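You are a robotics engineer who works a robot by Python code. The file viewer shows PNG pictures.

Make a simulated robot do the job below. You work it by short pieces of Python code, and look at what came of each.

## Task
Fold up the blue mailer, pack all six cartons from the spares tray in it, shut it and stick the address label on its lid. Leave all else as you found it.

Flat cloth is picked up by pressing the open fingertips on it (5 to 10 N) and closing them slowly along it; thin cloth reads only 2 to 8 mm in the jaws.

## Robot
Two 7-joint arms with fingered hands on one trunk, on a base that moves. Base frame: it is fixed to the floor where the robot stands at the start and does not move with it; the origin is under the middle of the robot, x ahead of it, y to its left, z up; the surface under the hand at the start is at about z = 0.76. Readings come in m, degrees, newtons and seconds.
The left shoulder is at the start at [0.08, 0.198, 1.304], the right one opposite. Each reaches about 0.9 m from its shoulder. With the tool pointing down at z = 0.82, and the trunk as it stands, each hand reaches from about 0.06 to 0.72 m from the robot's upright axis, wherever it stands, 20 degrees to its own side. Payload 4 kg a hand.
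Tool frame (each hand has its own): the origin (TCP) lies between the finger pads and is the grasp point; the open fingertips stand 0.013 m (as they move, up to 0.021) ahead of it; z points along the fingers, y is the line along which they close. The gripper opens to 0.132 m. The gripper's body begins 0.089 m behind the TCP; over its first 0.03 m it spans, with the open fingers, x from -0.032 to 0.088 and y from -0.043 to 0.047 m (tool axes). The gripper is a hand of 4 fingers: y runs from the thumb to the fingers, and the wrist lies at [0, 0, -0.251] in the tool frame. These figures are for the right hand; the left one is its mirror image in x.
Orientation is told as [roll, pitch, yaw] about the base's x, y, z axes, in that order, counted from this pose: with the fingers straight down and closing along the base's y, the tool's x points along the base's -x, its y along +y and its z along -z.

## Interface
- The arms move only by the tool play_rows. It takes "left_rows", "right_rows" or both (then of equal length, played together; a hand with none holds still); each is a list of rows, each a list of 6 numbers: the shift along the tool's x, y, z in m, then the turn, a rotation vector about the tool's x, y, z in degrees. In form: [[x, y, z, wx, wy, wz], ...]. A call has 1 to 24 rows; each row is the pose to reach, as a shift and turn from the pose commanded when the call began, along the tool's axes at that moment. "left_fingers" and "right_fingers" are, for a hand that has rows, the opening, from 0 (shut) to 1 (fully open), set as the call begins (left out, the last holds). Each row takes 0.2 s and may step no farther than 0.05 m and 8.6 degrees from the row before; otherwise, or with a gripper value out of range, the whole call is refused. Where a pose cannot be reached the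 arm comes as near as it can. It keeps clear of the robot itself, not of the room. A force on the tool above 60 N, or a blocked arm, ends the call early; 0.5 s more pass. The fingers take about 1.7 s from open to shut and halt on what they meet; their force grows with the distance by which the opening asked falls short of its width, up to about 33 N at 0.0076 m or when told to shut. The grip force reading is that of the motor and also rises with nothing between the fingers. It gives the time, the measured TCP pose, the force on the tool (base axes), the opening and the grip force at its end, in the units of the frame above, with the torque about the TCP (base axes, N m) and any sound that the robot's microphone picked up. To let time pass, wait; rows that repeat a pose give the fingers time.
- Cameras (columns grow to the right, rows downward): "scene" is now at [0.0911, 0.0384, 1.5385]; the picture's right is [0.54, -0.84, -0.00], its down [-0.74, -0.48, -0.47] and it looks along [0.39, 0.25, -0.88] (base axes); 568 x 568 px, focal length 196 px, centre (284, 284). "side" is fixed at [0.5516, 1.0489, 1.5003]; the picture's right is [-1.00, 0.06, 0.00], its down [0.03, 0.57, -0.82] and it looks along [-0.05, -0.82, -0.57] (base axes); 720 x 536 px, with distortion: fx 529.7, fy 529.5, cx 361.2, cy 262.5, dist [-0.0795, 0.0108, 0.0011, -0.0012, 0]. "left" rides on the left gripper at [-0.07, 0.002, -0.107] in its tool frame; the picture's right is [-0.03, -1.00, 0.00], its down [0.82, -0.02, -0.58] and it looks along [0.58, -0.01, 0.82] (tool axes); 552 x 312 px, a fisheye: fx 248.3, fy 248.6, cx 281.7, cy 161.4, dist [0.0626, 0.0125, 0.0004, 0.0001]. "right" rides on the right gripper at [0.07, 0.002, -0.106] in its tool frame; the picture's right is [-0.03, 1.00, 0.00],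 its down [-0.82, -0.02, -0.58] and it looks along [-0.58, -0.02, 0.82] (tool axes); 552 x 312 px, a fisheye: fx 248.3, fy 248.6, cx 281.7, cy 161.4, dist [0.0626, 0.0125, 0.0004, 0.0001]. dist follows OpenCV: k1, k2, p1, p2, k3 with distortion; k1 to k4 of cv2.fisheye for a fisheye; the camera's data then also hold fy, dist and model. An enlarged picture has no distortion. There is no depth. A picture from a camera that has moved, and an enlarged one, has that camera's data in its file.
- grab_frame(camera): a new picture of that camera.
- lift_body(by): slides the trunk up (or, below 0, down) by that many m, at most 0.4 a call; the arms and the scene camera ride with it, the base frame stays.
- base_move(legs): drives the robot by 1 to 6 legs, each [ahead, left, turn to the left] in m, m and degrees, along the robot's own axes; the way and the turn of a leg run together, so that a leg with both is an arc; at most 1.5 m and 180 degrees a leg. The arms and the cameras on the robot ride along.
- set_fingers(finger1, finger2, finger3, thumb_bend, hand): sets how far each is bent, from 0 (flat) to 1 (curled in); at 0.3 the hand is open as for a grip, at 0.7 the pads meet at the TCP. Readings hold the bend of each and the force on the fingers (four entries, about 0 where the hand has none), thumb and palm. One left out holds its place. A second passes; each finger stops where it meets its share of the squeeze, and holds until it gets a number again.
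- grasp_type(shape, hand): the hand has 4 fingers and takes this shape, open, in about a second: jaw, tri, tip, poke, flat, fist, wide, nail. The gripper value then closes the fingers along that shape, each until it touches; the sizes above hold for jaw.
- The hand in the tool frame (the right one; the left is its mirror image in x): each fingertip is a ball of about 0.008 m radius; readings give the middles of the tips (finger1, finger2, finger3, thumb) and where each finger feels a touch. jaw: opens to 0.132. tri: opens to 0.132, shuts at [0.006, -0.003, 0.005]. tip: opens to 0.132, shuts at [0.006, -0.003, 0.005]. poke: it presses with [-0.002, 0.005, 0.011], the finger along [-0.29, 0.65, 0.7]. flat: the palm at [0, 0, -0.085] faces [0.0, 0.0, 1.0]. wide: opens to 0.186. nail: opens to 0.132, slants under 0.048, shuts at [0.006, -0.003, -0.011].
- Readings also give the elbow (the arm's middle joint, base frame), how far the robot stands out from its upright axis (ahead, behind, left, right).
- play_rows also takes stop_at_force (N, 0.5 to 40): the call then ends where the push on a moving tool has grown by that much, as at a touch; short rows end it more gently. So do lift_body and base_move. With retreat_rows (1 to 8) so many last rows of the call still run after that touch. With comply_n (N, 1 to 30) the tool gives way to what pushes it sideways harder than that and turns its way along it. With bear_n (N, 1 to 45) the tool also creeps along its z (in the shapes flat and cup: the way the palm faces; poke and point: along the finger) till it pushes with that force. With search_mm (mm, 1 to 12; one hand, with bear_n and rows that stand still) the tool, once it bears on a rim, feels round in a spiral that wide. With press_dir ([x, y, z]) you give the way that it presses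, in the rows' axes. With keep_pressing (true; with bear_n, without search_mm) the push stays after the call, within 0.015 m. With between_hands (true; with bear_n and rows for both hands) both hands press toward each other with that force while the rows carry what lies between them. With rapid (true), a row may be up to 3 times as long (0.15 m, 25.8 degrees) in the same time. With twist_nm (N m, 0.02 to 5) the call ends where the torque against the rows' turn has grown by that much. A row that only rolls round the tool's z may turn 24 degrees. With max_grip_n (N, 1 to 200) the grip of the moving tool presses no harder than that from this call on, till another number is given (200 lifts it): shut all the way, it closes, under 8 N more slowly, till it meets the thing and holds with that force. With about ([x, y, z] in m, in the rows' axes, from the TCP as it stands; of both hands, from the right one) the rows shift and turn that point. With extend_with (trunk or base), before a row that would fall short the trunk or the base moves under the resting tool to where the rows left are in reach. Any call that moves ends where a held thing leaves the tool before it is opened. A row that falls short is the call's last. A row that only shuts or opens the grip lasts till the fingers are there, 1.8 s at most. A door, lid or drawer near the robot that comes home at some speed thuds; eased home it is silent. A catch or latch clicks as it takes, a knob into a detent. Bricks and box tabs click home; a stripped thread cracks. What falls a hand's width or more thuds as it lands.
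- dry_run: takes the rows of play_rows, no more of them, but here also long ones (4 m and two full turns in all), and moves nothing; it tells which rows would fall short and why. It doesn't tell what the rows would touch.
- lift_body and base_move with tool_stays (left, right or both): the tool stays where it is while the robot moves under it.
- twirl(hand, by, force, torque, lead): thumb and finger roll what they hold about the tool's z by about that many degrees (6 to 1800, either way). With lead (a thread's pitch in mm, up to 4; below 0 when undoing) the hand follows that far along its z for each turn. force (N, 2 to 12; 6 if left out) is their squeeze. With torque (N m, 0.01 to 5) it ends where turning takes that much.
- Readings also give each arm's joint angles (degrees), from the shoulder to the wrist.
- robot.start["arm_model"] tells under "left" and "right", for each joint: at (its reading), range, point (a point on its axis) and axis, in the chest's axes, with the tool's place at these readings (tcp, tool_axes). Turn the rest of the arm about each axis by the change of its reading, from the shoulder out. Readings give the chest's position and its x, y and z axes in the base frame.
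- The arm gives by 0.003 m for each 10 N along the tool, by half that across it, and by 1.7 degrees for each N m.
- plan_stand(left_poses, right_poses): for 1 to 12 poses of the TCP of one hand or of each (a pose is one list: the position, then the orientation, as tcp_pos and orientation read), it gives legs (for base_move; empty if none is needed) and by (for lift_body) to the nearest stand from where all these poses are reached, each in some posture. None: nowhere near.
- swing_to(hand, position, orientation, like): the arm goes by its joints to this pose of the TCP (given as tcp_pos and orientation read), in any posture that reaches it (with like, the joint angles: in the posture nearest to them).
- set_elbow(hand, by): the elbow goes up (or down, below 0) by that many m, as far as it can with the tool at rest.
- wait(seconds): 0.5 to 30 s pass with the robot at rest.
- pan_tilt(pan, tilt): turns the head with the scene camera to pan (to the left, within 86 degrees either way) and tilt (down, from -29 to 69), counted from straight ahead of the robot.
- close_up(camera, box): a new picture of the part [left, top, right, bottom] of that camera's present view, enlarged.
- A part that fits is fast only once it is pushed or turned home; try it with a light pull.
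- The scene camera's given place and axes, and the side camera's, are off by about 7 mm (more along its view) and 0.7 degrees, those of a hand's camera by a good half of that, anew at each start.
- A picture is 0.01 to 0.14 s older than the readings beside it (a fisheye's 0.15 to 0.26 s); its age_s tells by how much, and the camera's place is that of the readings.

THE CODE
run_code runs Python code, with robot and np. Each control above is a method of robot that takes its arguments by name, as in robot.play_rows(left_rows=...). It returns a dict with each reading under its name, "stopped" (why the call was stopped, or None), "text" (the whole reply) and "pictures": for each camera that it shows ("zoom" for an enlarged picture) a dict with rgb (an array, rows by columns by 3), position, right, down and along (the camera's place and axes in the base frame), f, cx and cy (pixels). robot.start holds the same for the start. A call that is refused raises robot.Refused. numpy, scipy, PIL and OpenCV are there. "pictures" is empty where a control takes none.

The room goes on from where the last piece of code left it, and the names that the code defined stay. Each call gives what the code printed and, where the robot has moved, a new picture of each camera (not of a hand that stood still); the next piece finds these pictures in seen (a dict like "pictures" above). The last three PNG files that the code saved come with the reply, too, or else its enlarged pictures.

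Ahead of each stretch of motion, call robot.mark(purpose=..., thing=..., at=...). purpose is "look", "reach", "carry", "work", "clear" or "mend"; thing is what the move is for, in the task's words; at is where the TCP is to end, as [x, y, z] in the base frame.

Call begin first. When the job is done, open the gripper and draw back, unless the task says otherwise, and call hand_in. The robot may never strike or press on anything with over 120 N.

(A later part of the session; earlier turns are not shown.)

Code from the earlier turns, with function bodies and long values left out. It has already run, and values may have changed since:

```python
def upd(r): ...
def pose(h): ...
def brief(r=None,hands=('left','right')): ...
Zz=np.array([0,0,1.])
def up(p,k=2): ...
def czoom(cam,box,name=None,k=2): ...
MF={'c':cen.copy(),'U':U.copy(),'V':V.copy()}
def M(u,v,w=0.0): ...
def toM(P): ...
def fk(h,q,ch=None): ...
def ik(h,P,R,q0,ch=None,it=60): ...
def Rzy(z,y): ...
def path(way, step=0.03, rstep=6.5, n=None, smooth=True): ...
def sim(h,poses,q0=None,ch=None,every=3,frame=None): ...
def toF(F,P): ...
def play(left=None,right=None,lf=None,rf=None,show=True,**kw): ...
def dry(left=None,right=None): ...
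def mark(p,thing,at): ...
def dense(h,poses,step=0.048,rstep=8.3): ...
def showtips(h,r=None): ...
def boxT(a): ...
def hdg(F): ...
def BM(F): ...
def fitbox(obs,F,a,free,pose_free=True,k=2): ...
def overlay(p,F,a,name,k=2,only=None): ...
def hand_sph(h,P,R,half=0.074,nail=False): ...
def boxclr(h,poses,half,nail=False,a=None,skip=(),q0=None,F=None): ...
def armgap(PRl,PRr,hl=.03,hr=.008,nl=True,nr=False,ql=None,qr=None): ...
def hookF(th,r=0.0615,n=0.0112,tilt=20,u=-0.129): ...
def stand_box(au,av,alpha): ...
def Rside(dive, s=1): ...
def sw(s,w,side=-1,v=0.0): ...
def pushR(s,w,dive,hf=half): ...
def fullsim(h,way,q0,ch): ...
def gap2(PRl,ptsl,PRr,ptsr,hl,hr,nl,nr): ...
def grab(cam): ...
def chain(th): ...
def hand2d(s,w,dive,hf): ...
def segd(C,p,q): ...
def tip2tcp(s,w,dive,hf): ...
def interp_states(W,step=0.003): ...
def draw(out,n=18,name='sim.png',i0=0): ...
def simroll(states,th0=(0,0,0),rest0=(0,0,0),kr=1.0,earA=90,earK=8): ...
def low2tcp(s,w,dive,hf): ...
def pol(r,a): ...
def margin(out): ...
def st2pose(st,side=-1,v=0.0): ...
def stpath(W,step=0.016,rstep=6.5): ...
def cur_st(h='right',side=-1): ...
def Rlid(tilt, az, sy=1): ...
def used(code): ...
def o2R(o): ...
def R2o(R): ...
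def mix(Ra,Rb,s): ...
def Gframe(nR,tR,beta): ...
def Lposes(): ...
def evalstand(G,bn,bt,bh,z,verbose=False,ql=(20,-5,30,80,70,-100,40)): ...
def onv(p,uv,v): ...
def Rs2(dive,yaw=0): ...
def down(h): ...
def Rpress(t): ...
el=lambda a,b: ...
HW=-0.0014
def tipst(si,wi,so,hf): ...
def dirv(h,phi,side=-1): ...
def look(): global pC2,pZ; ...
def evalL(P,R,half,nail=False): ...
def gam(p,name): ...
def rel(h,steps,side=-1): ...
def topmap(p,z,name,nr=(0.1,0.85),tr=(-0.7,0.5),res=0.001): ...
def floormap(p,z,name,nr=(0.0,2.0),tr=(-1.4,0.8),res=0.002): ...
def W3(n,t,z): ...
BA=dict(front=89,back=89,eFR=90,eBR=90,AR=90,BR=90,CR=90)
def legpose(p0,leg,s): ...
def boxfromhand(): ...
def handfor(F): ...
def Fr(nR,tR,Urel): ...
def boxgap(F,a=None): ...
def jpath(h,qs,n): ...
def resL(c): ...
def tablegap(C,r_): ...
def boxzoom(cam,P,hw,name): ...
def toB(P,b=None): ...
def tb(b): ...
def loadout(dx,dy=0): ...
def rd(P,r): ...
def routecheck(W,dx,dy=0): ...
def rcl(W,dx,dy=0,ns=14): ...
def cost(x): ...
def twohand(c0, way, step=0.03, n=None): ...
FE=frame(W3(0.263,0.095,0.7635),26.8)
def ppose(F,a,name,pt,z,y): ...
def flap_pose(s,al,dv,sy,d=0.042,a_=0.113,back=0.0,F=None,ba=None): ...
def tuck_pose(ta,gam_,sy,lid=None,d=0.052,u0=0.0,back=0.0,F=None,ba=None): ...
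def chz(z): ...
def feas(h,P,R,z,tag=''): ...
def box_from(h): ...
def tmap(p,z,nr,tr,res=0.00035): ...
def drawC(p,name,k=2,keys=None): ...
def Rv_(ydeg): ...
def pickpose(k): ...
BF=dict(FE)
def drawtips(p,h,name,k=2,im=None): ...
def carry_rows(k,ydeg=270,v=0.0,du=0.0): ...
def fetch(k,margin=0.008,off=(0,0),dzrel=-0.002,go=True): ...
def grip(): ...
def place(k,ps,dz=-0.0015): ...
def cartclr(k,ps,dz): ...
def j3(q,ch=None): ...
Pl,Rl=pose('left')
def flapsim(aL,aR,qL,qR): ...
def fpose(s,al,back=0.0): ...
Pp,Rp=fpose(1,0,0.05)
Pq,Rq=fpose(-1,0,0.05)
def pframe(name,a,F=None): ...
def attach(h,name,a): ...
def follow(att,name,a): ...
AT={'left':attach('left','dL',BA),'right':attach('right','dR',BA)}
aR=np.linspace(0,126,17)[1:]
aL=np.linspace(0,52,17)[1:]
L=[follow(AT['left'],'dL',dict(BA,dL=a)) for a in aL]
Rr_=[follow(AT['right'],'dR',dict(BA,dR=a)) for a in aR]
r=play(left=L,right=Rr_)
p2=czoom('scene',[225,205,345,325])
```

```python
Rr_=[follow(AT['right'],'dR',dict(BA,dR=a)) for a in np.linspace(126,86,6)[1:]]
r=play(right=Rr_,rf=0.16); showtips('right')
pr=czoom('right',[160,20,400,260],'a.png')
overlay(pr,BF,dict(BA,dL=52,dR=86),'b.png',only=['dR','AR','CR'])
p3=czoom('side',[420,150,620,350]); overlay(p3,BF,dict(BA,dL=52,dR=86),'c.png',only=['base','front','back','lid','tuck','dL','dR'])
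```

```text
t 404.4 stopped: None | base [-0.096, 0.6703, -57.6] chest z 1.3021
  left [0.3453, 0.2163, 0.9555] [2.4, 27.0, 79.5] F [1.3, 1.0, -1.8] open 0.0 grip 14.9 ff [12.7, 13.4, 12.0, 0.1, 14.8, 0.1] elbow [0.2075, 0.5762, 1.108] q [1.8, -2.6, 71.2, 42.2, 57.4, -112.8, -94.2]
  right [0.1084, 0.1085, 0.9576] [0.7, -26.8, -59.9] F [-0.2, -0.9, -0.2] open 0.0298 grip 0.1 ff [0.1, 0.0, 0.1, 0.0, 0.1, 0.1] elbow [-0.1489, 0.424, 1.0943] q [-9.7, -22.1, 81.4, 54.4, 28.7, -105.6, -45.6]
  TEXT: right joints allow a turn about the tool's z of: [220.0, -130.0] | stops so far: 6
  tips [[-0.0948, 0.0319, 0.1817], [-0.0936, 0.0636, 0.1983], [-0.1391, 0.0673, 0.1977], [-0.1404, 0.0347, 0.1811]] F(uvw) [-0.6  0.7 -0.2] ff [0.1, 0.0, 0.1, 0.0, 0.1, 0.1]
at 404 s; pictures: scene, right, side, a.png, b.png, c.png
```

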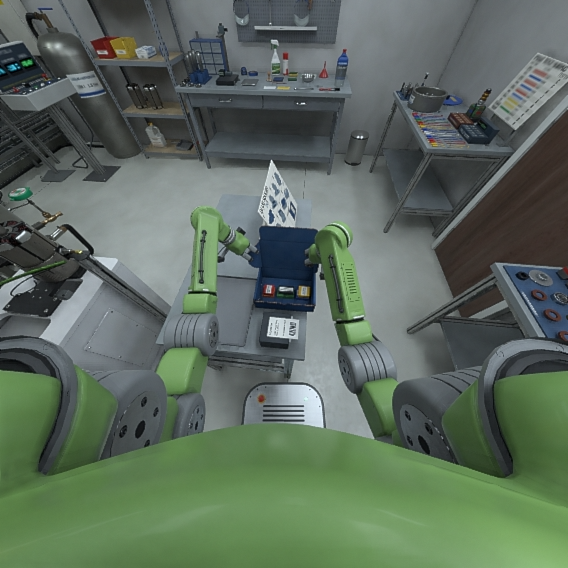

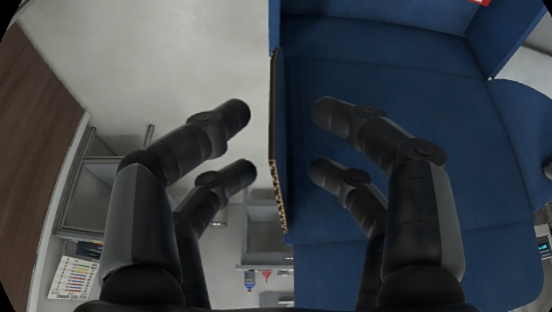

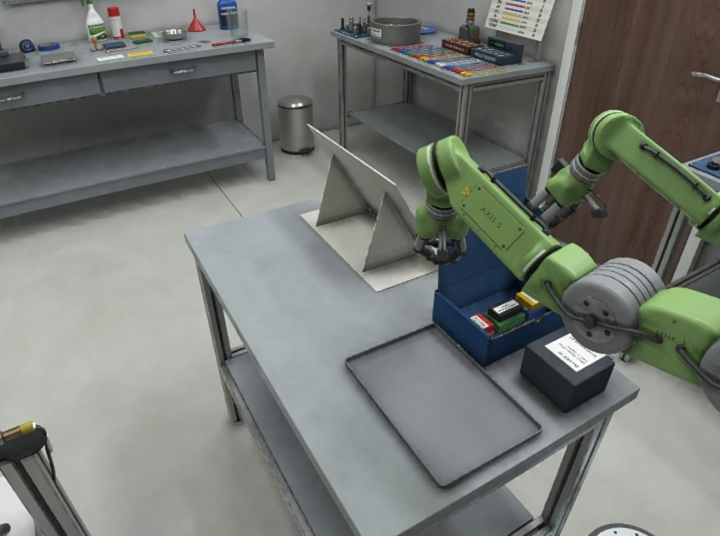

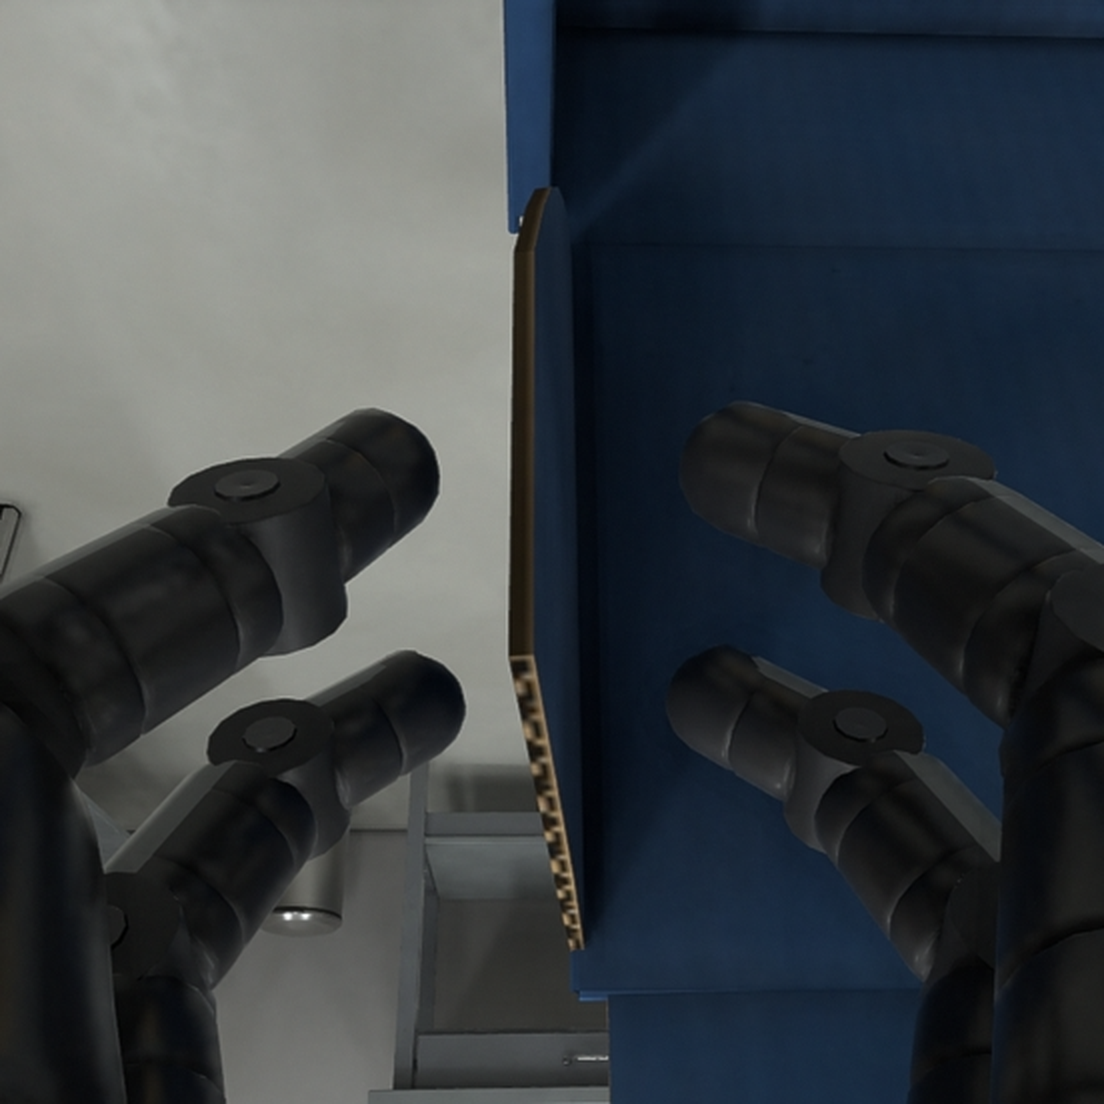

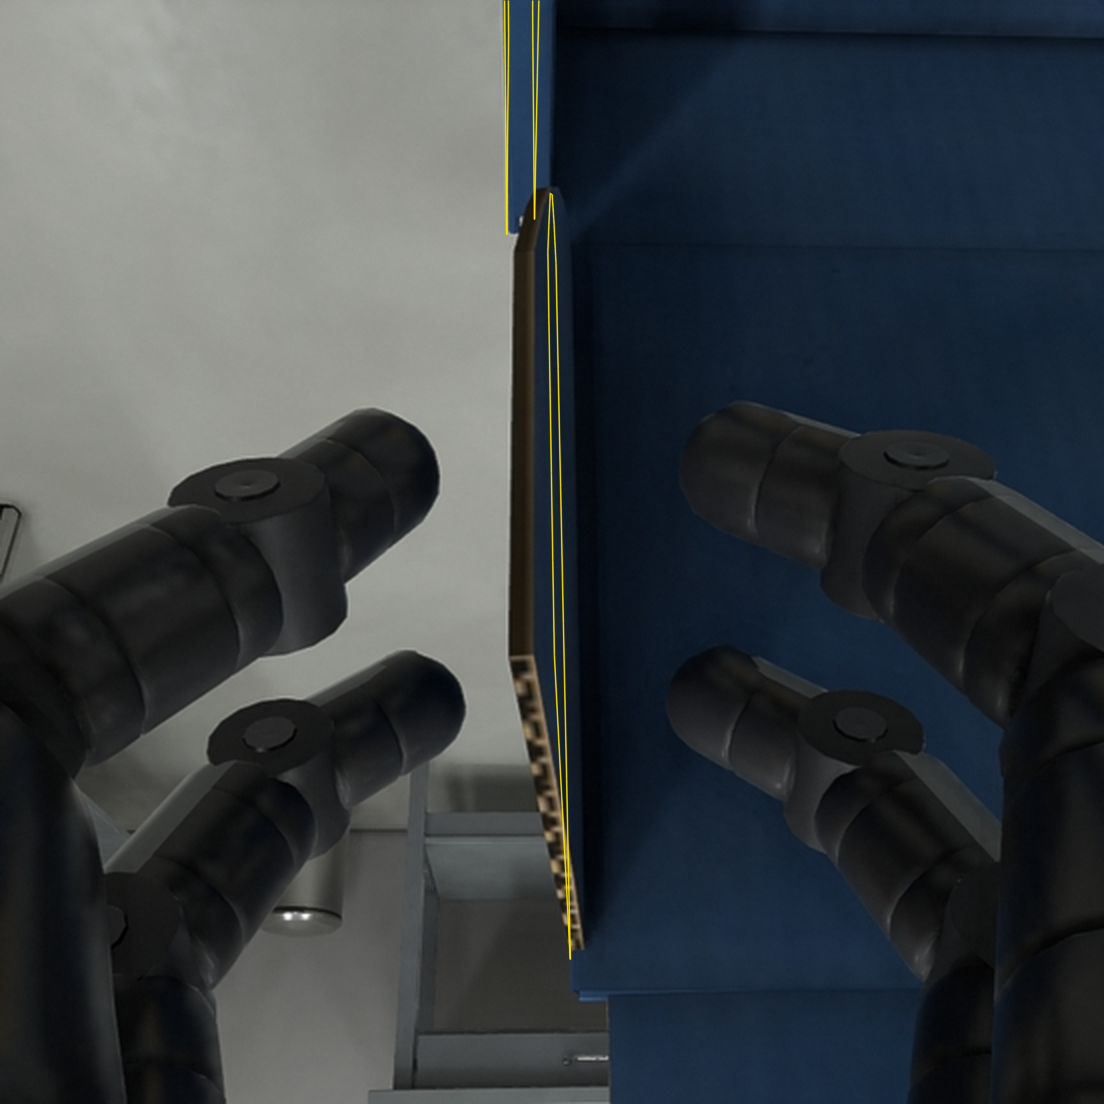

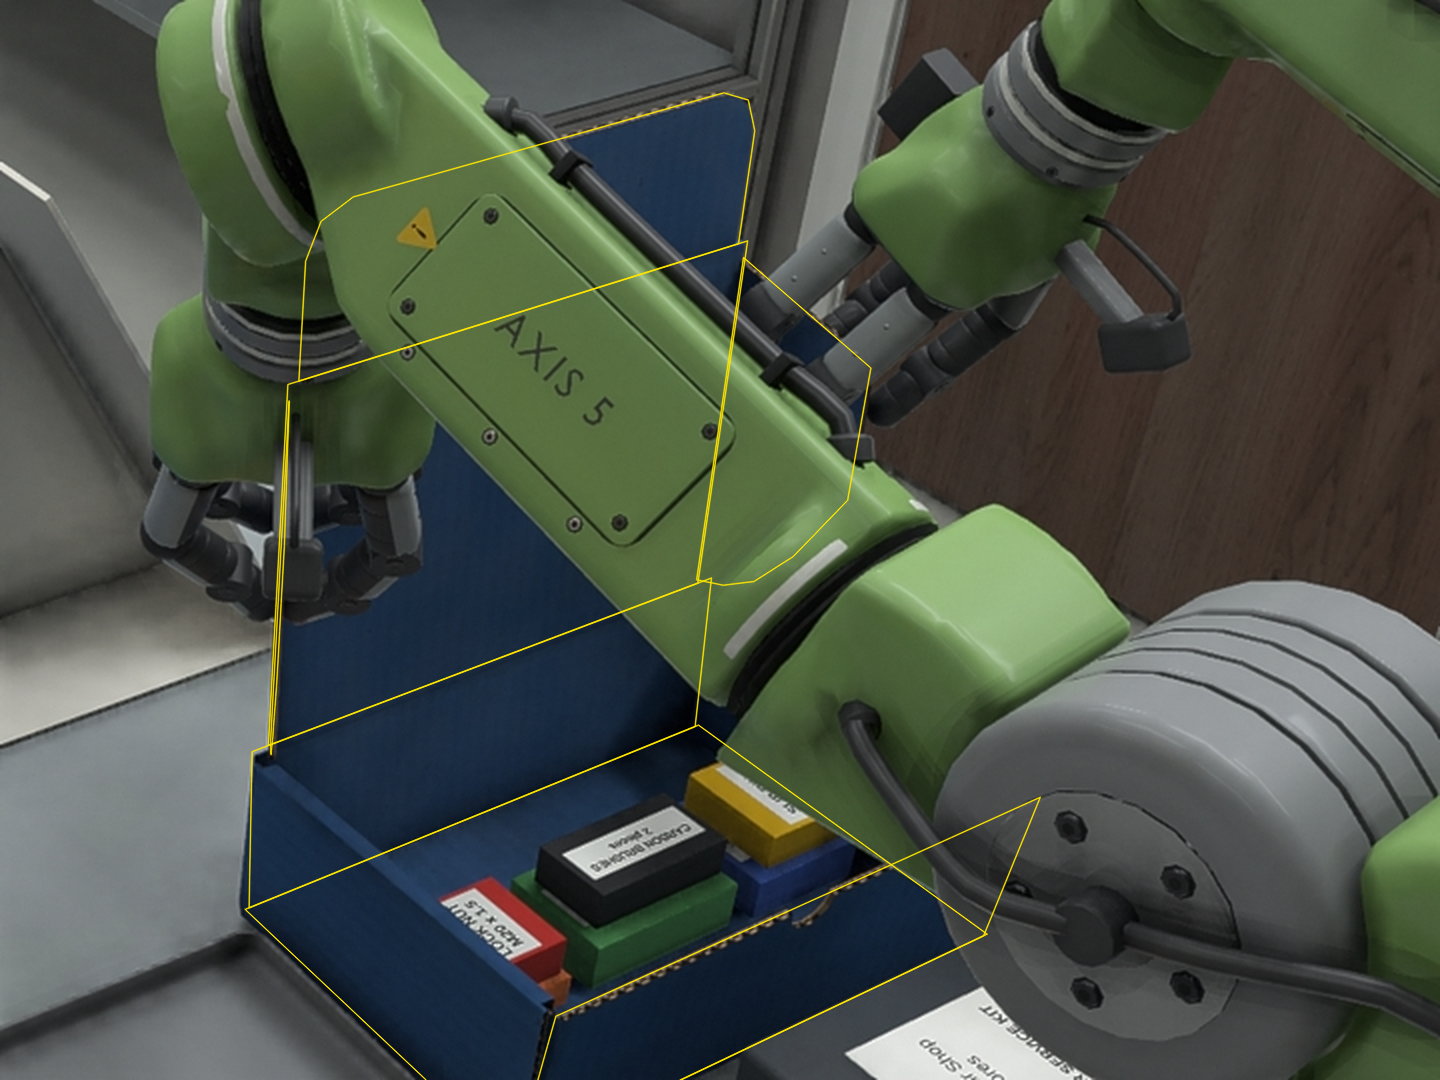

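```python
BA.update(dR=82,dL=52)
Pr,Rr=pose('right')
tl=np.radians(12); Rb=Rzy(np.sin(tl)*MF['U']-np.cos(tl)*Zz,MF['U']); OPB=0.12
print('x axis·v',Rb[:,0]@MF['V'])
Pb=M(-0.09,0.104,0.052)-Rb@np.array([0.018,OPB/2+0.008,0.005]); print(toM(Pb))
Pw=Pr-0.042*Rr[:,2]
Rr_=path([(Pr,Rr),(Pw,Rr),(Pw-0.06*MF['U']+0.004*Zz,mix(Rr,Rb,0.2)),(M(-0.2,0.075,0.15),mix(Rr,Rb,0.75)),(Pb-0.012*MF['U']+0.03*Zz,Rb),(Pb,Rb)],n=14)
aL=np.r_[52,53,56,np.linspace(60,131,11)]
L=[follow(AT['left'],'dL',dict(BA,dL=a)) for a in aL]
oR=boxclr('right',Rr_,0.023); oL=sim('left',L,every=0); print([round(gap2(l,a[2],r_,b[2],0.0094,0.023,False,False),3) for l,a,r_,b in zip(L,oL,Rr_,oR)])
boxclr('right',[(Pb,Rb)]*3,[0.04,0.055,0.068]); boxclr('left',L[-3:],0.0094,a=dict(BA,dL=131),skip=('dL',),q0=oL[-4][0]); print(len(dense('right',Rr_))); dry(L,Rr_)
```

```text
x axis·v -1.0
[-0.1575536   0.122       0.04275274]
dR9 dR21 dR18 dR32 dR33 dR30 dR28 dR30 dR35 dR33 dR26 lid17 lid12 back6 | q [  3  40  27  14  41 -96 -61] err 0.000
[np.float64(0.171), np.float64(0.179), np.float64(0.202), np.float64(0.226), np.float64(0.225), np.float64(0.223), np.float64(0.222), np.float64(0.222), np.float64(0.219), np.float64(0.211), np.float64(0.201), np.float64(0.179), np.float64(0.158), np.float64(0.143)]
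lid3 dR3 lid3 | q [  3  40  28  12  41 -95 -61] err 0.000
lid13 lid10 tuck4 | q [ -24    6   71   29   13 -113    2] err 0.000
14
every row is in reach
left fingertips at the last pose, as now bent (base frame): [[0.279, 0.185, 0.945], [0.308, 0.172, 0.96], [0.313, 0.185, 0.962], [0.284, 0.197, 0.944]]
right fingertips at the last pose, as now bent (base frame): [[0.12, 0.049, 0.806], [0.136, 0.017, 0.806], [0.096, -0.004, 0.796], [0.08, 0.028, 0.796]]
at 404 s; pictures: scene, side
```

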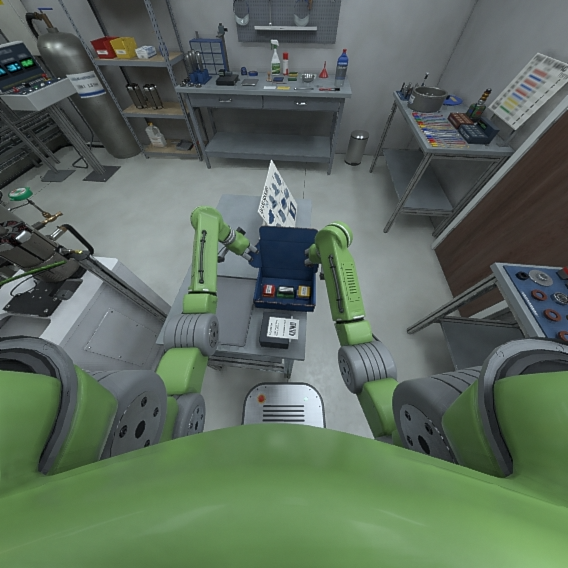

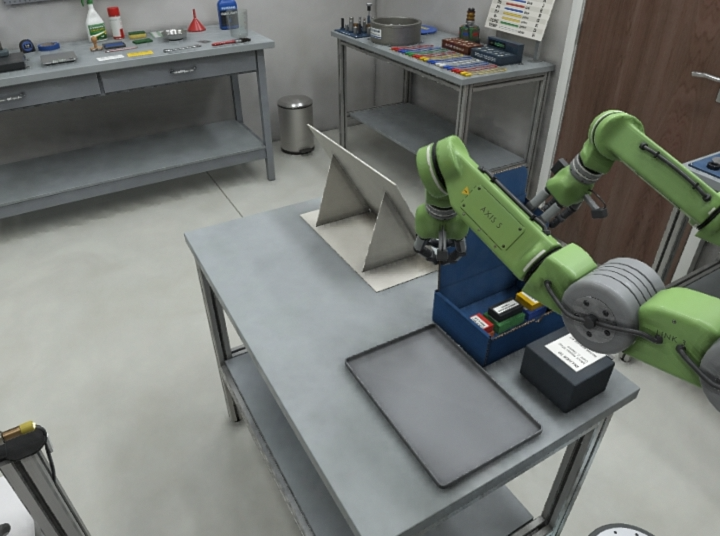

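```python
mark('work','mailer dust flaps',L[-1][0]); r=play(left=L,right=Rr_); showtips('left'); showtips('right')
if not r['stopped']:
    L=[follow(AT['left'],'dL',dict(BA,dL=a)) for a in np.linspace(131,88,7)[1:]]
    r=play(left=L,right=[pose('right')],lf=0.16,rf=OPB/0.186); showtips('left'); showtips('right')
    pl=czoom('left',[160,20,400,260]); overlay(pl,BF,dict(BA,dL=86),'b.png',only=['dL','AL','CL'])
    p2=czoom('scene',[225,205,345,325]); overlay(p2,BF,dict(BA,dL=86),'c.png',only=['base','front','back','lid','tuck','dL','dR'])
```

```text
t 408.4 stopped: None | base [-0.096, 0.6703, -57.6] chest z 1.2998
  left [0.2939, 0.1849, 0.9559] [-2.6, 27.2, 156.6] F [1.1, 0.9, -1.6] open 0.0004 grip 14.9 ff [12.1, 14.2, 11.9, 0.1, 15.2, 0.0] elbow [0.1405, 0.5247, 1.1302] q [-24.8, 5.3, 72.4, 28.4, 13.1, -114.0, 3.0]
  right [0.1076, 0.0214, 0.8065] [12.0, 0.1, -63.2] F [-0.2, -0.5, -0.2] open 0.0298 grip 0.1 ff [0.0, 0.0, 0.0, 0.1, 0.1, 0.1] elbow [-0.0847, 0.2621, 1.1272] q [3.4, 37.4, 27.8, 17.8, 42.6, -99.4, -58.7]
  TEXT: left joints allow a turn about the tool's z of: [170.0, -170.0] | right joints allow a turn about the tool's z of: [230.0, -110.0] | stops so far: 6
  tips [[0.0687, 0.0558, 0.1811], [0.09, 0.0809, 0.1961], [0.0986, 0.0716, 0.1977], [0.0792, 0.047, 0.1798]] F(uvw) [ 1.4 -0.3 -1.6] ff [12.1, 14.2, 11.9, 0.1, 15.2, 0.0]
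  touch [[-0.0177, 0.0013, 0.0048], [0.0187, 0.0022, 0.0048], [0.0176, -0.0012, 0.0042], [-0.0181, -0.0018, 0.0047]]
  tips [[-0.1335, 0.1065, 0.0429], [-0.1341, 0.1423, 0.0432], [-0.1787, 0.143, 0.0332], [-0.1781, 0.1064, 0.0333]] F(uvw) [-0.4  0.4 -0.2] ff [0.0, 0.0, 0.0, 0.1, 0.1, 0.1]
t 410.7 stopped: None | base [-0.096, 0.6703, -57.6] chest z 1.2998
  left [0.3182, 0.2098, 0.957] [0.3, 26.7, 115.1] F [0.5, 0.6, 1.2] open 0.0298 grip 0.1 ff [0.0, 0.0, 0.1, 0.0, 0.0, 0.1] elbow [0.1623, 0.5907, 1.1008] q [-11.1, -14.3, 79.8, 47.1, 31.2, -103.6, -54.1]
  right [0.1082, 0.0226, 0.8086] [12.0, 0.1, -63.2] F [0.5, 0.1, 0.0] open 0.1183 grip 0.1 ff [0.0, 0.0, 0.0, 0.0, 0.0, 0.0] elbow [-0.0853, 0.2635, 1.128] q [3.3, 37.1, 28.3, 17.9, 42.7, -99.7, -58.5]
  TEXT: left joints allow a turn about the tool's z of: [120.0, -230.0] | right joints allow a turn about the tool's z of: [230.0, -120.0] | stops so far: 6
  tips [[0.093, 0.0362, 0.1814], [0.0919, 0.0683, 0.1973], [0.1384, 0.0699, 0.198], [0.139, 0.0386, 0.1806]] F(uvw) [ 0.7 -0.3  1.2] ff [0.0, 0.0, 0.1, 0.0, 0.0, 0.1]
  tips [[-0.0889, 0.1056, 0.0544], [-0.09, 0.1418, 0.0547], [-0.2216, 0.1415, 0.0262], [-0.2204, 0.1053, 0.0266]] F(uvw) [0.5 0.1 0. ] ff [0.0, 0.0, 0.0, 0.0, 0.0, 0.0]
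at 411 s; pictures: scene, right, left, side, b.png, c.png
```

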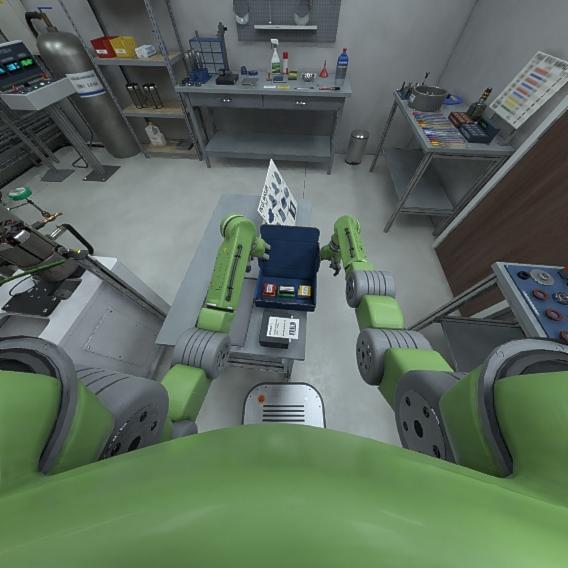

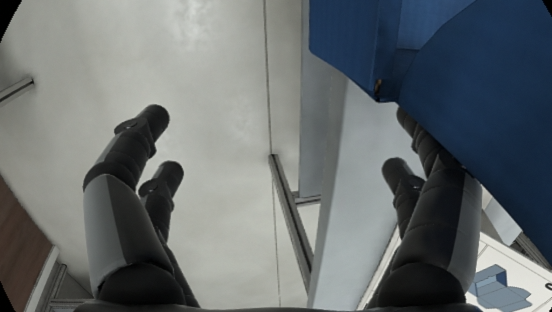

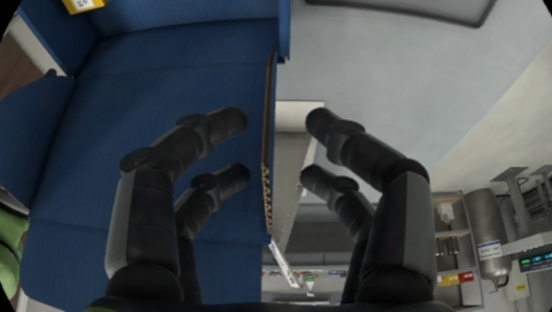

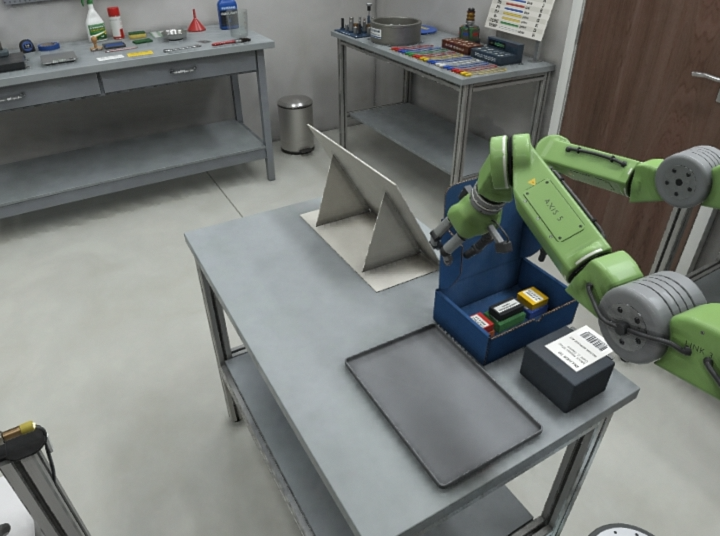

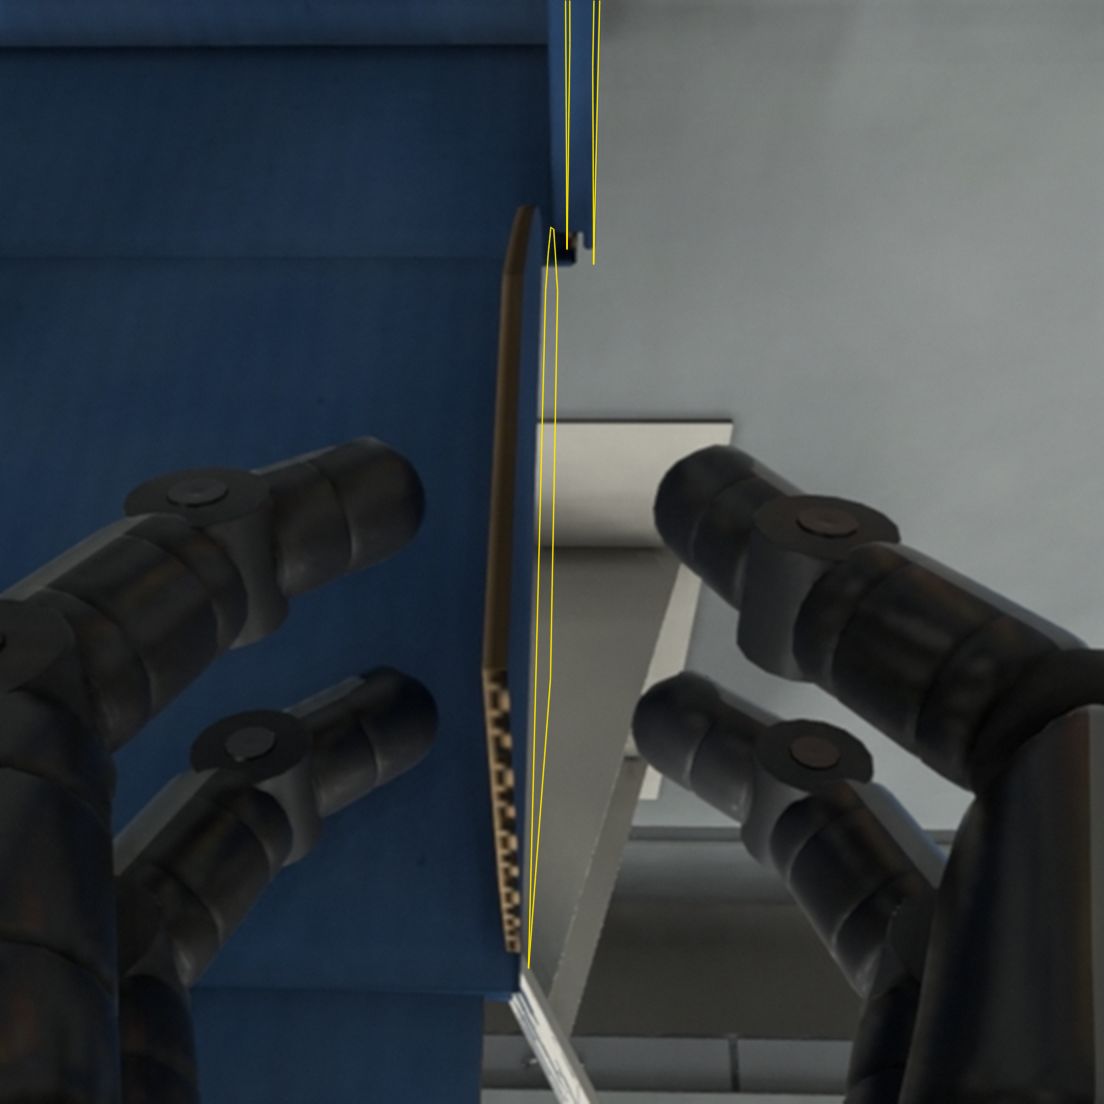

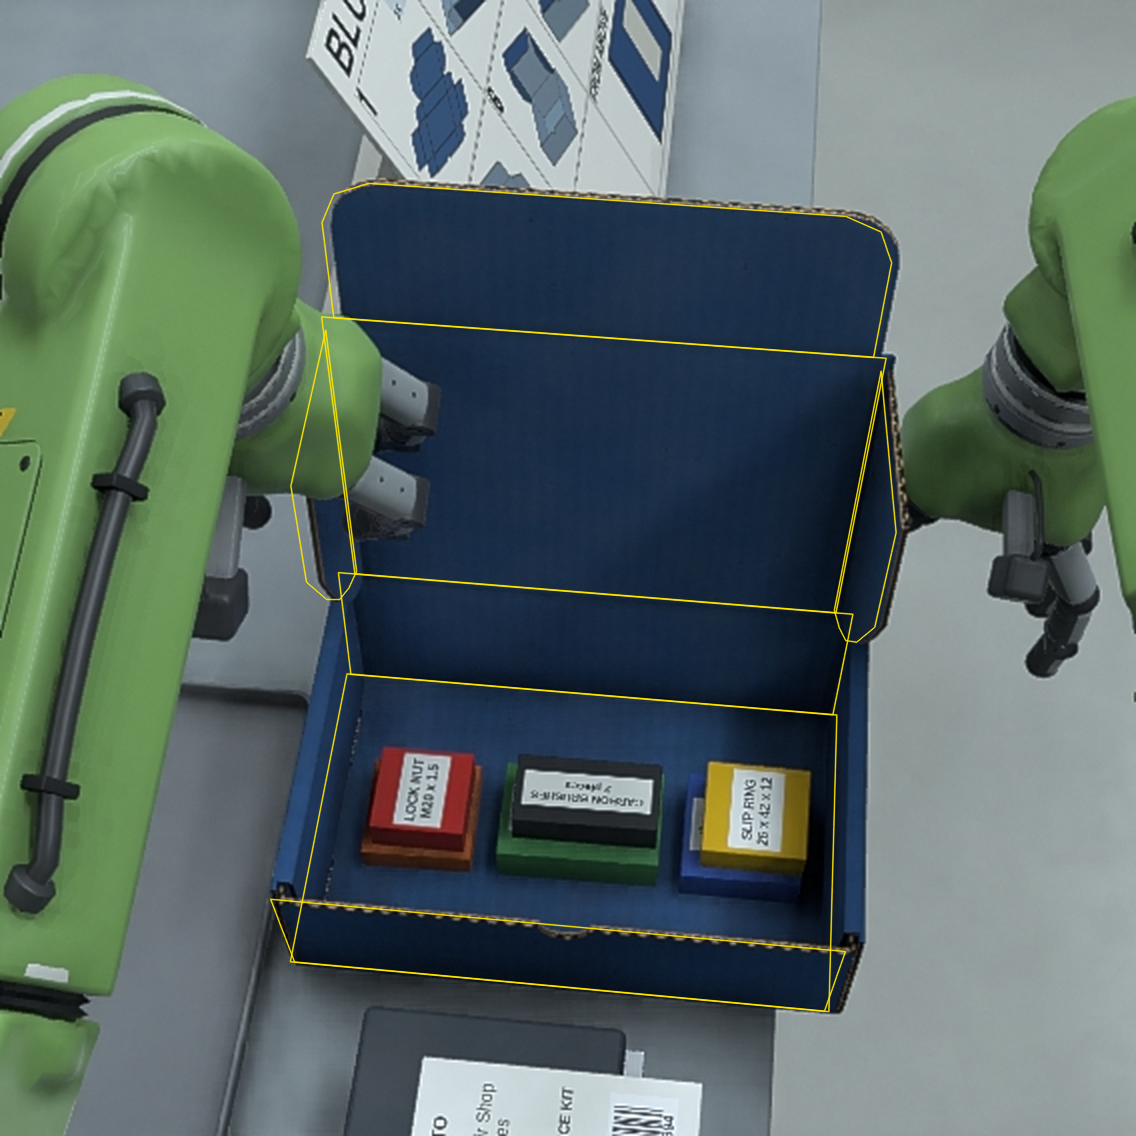

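```python
up(p2,2).save('a.png')
p3=czoom('side',[420,170,600,380],'b.png')
```

```text
at 411 s; pictures: a.png, b.png
```

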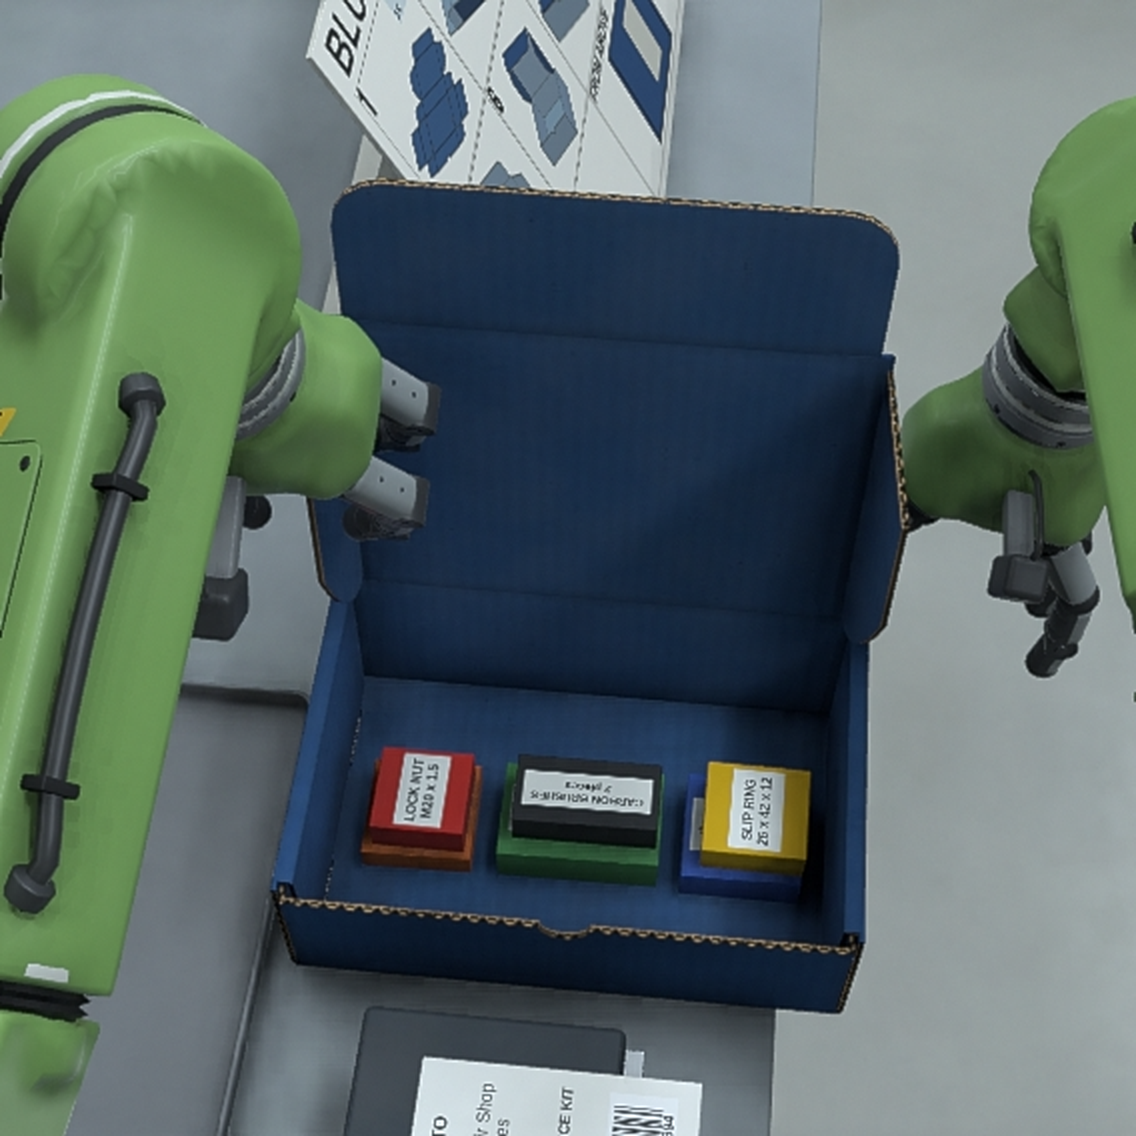

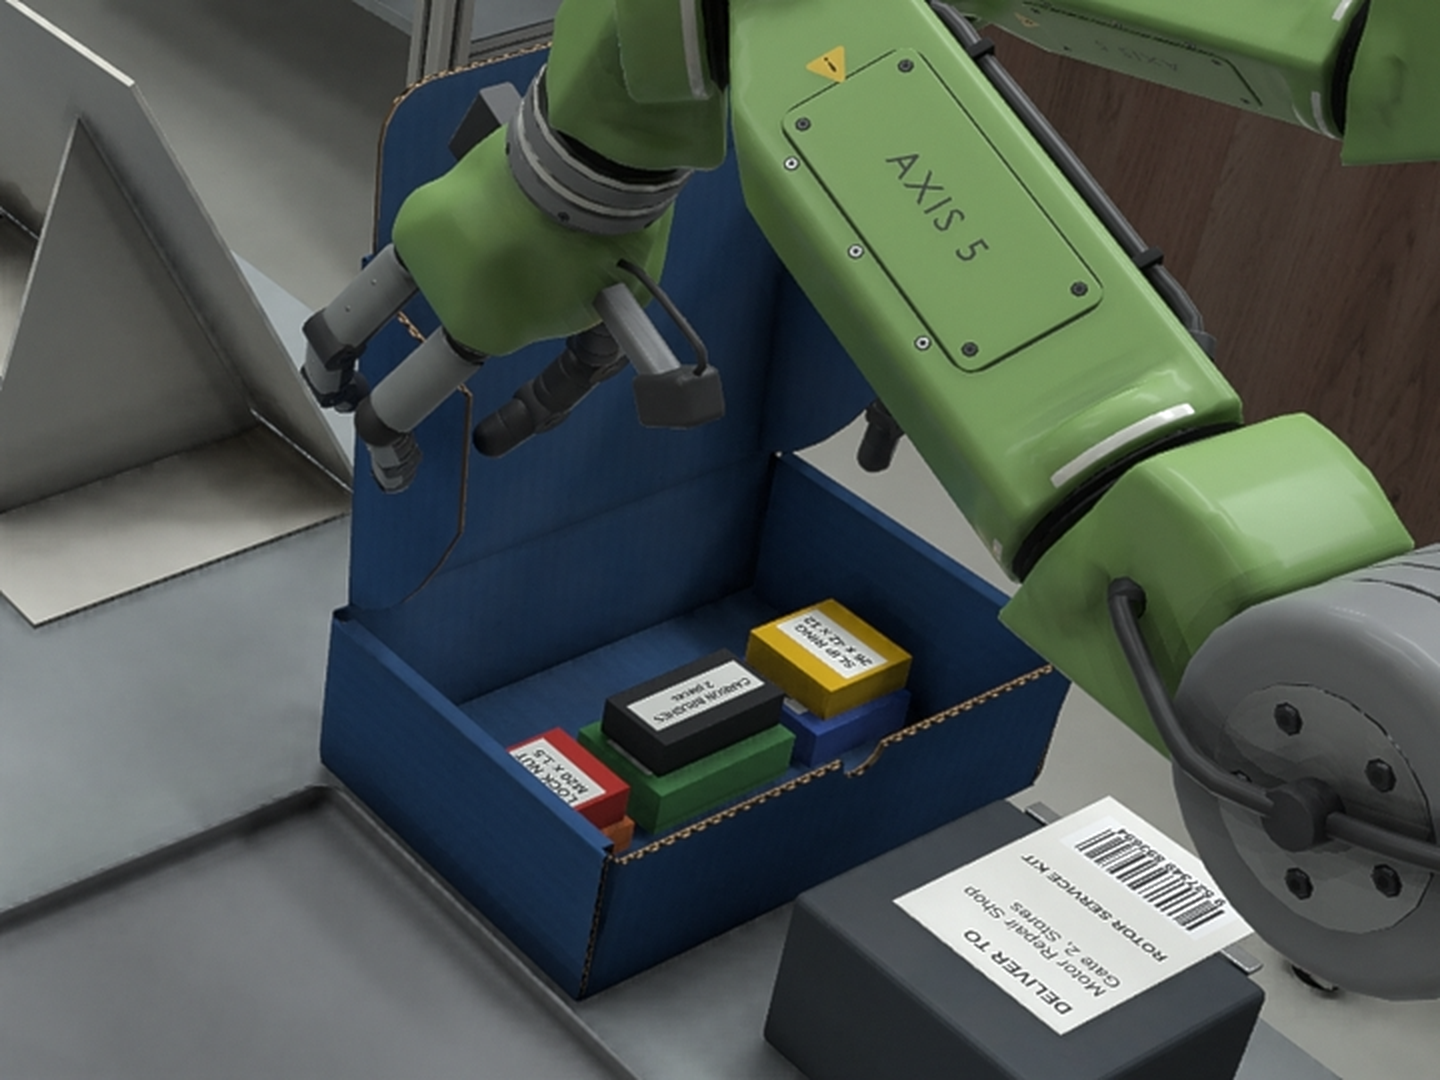

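```python
obs=[(p2,(283,897),'front',(0.123,-0.157)),(p2,(855,951),'front',(-0.123,-0.157)),(p2,(296,963),'base',(0.126,-0.083),-0.0028),(p2,(843,1012),'base',(-0.126,-0.083),-0.0028),(p2,(893,356),'lid',(-0.115,0.317)),(p2,(905,527),'dR',(-0.181,0.287)),(p2,(886,622),'dR',(-0.181,0.228)),(p2,(322,582),'dL',(0.181,0.228)),
(p3,(581,998),'base',(0.126,-0.083),-0.0028),(p3,(321,762),'base',(0.126,0.083),-0.0028),(p3,(615,860),'front',(0.123,-0.157)),(p3,(365,260),'lid',(0.115,0.317)),(p3,(468,393),'dL',(0.181,0.287)),(p3,(462,533),'dL',(0.181,0.228)),(p3,(338,613),'back',(0.123,0.157)),(p3,(1037,782),'base',(-0.126,-0.083),-0.0028)]
G,a=fitbox(obs,BF,dict(BA,dL=90),['front','back','lid','dL','dR']); print(toF(FE,G['c']),hdg(G))
BF=G; BA.update(a); MF.update(BF)
def tp(lid,ta,dive,back=0.0,u0=0.0,d=0.052):
    a=dict(BA,lid=lid,tuck=ta); c,Q=pframe('tuck',a); pt=c+Q@np.array([u0,0.317+d,HW]); g=np.radians(dive)
    R=Rzy(np.cos(g)*MF['V']-np.sin(g)*Zz,np.sin(g)*MF['V']+np.cos(g)*Zz); return pt-(0.005+back)*R[:,2],R
l0=BA['lid']; KT=np.array([(l0,0,64),(l0+1,20,56),(l0+4,50,40),(18,88,16),(32,80,11),(46,70,7)])
Pl,Rl=pose('left'); Pp,Rp=tp(l0,0,64,back=0.035,u0=0.02)
Pw=Pl-0.04*Rl[:,2]
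L=path([(Pl,Rl),(Pw,Rl),(M(0.09,0.0,0.28),mix(Rl,Rp,.4)),(M(0.035,0.05,0.335),mix(Rl,Rp,.9)),(Pp,Rp)],step=0.035,rstep=8)
o=boxclr('left',L,0.023); print(len(L)); dry(L); q=o[-1][0]
for k in KT:
    pp=tp(*k,u0=0.02); q,e=ik('left',*pp,q); pts=fk('left',q)[2]; print(k.round(1),toM(pp[0]).round(3),np.round(q).astype(int),'e%.3f'%e,'j3',toB(pts[2])[0],'elbow',toB(pts[3])[0])
```

```text
centre(M0) [ 0.3911 -0.3848] hdg 26.9 {'front': np.float64(85.3), 'back': np.float64(87.1), 'lid': np.float64(-2.0), 'dL': np.float64(87.7), 'dR': np.float64(81.9)} res mm [1.1 1.6 0.5 1.7 1.1 0.7 1.3 1.4 1.6 1.3 3.  1.3 1.2 1.2 0.7 1.1]
[-0.00399851  0.0017512   0.        ] 26.947556787044082
dL13 dL26 dL36 dL47 dL55 dL64 tuck69 tuck65 tuck61 tuck55 tuck49 tuck39 tuck17 | q [ -23   14   81   26   32 -117   54] err 0.000
13
every row is in reach
left fingertips at the last pose, as now bent (base frame): [[0.24, 0.105, 1.091], [0.272, 0.122, 1.091], [0.253, 0.159, 1.071], [0.221, 0.142, 1.071]]
[-2.  0. 64.] [0.02  0.101 0.29 ] [ -22   15   75   26   29 -112   51] e0.000 j3 [0.121 0.183 1.138] elbow [0.276 0.119 1.175]
[-1. 20. 56.] [0.02  0.079 0.288] [ -24   -2   83   39   23 -105   50] e0.000 j3 [0.076 0.202 1.132] elbow [0.232 0.131 1.141]
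[ 2. 50. 40.] [0.02  0.045 0.271] [-29 -27  82  62   6 -85  46] e0.000 j3 [0.014 0.236 1.15 ] elbow [0.153 0.16  1.085]
[18. 88. 16.] [ 0.02  -0.012  0.218] [-37 -43  61  84 -37 -48  64] e0.000 j3 [-0.011  0.269  1.178] elbow [0.056 0.218 1.028]
[32. 80. 11.] [ 0.02  -0.046  0.198] [-42 -45  51  89 -54 -46  80] e0.000 j3 [-0.007  0.279  1.181] elbow [0.032 0.243 1.018]
[46. 70.  7.] [ 0.02  -0.077  0.171] [-48 -44  42  91 -68 -49  98] e0.000 j3 [0.002 0.285 1.179] elbow [0.021 0.264 1.01 ]
at 411 s; pictures: scene, side
```

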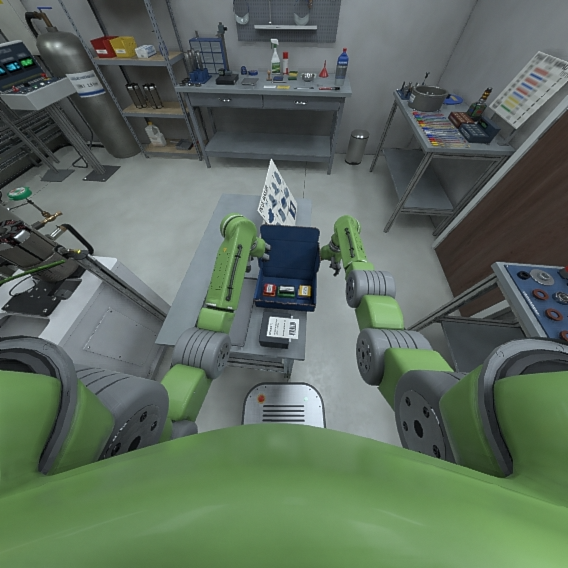

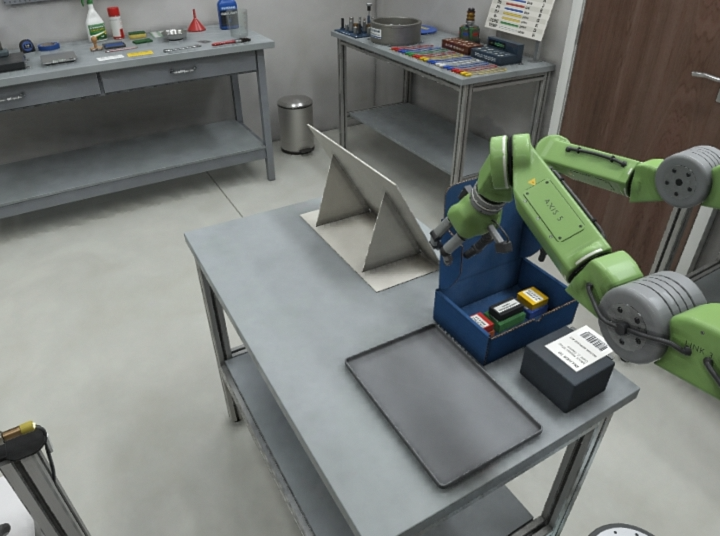

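```python
Pe,Re=tp(l0,0,64,u0=0.02)
L2=L+path([(Pp,Rp),(Pe,Re)],n=2)
boxclr('left',L2,0.029)
mark('reach','mailer tuck flap',Pe); r=play(left=L2,lf=0.042/0.186); showtips('left'); print(toM(pose('left')[0])-toM(Pe))
pl=czoom('left',[160,20,400,260]); overlay(pl,BF,BA,'b.png',only=['tuck','lid'])
p3=czoom('side',[420,110,600,290]); overlay(p3,BF,BA,'c.png',only=['tuck','lid','dL','dR'])
```

```text
dL19 dL30 dL38 dL48 dL55 dL64 tuck65 tuck61 tuck57 tuck53 tuck47 tuck39 tuck21 tuck13 tuck15 | q [ -22   15   76   26   29 -112   51] err 0.000
t 414.2 stopped: None | base [-0.096, 0.6703, -57.6] chest z 1.2874
  left [0.2498, 0.1217, 1.0537] [25.9, 0.0, -153.1] F [0.2, -0.2, 0.1] open 0.0417 grip 0.0 ff [0.0, 0.0, 0.0, 0.0, 0.0, 0.1] elbow [0.1517, 0.5013, 1.1673] q [-22.8, 14.7, 77.2, 26.8, 30.5, -114.7, 53.2]
  right [0.1081, 0.0225, 0.8087] [12.0, 0.1, -63.2] F [-0.2, -0.8, -0.1] open 0.1183 grip 0.0 ff [0.1, 0.1, 0.0, 0.0, 0.0, 0.0] elbow [-0.0884, 0.2668, 1.124] q [3.3, 35.9, 32.7, 15.5, 43.2, -100.6, -57.9]
  TEXT: left joints allow a turn about the tool's z of: [230.0, -120.0] | stops so far: 6
  tips [[0.0002, 0.1256, 0.2984], [0.0362, 0.125, 0.2986], [0.0367, 0.0734, 0.2735], [0.0011, 0.073, 0.273]] F(uvw) [0.1 0.3 0.1] ff [0.0, 0.0, 0.0, 0.0, 0.0, 0.1]
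[-0.00141227 -0.00416167  0.00049541]
at 414 s; pictures: scene, left, side, b.png, c.png
```

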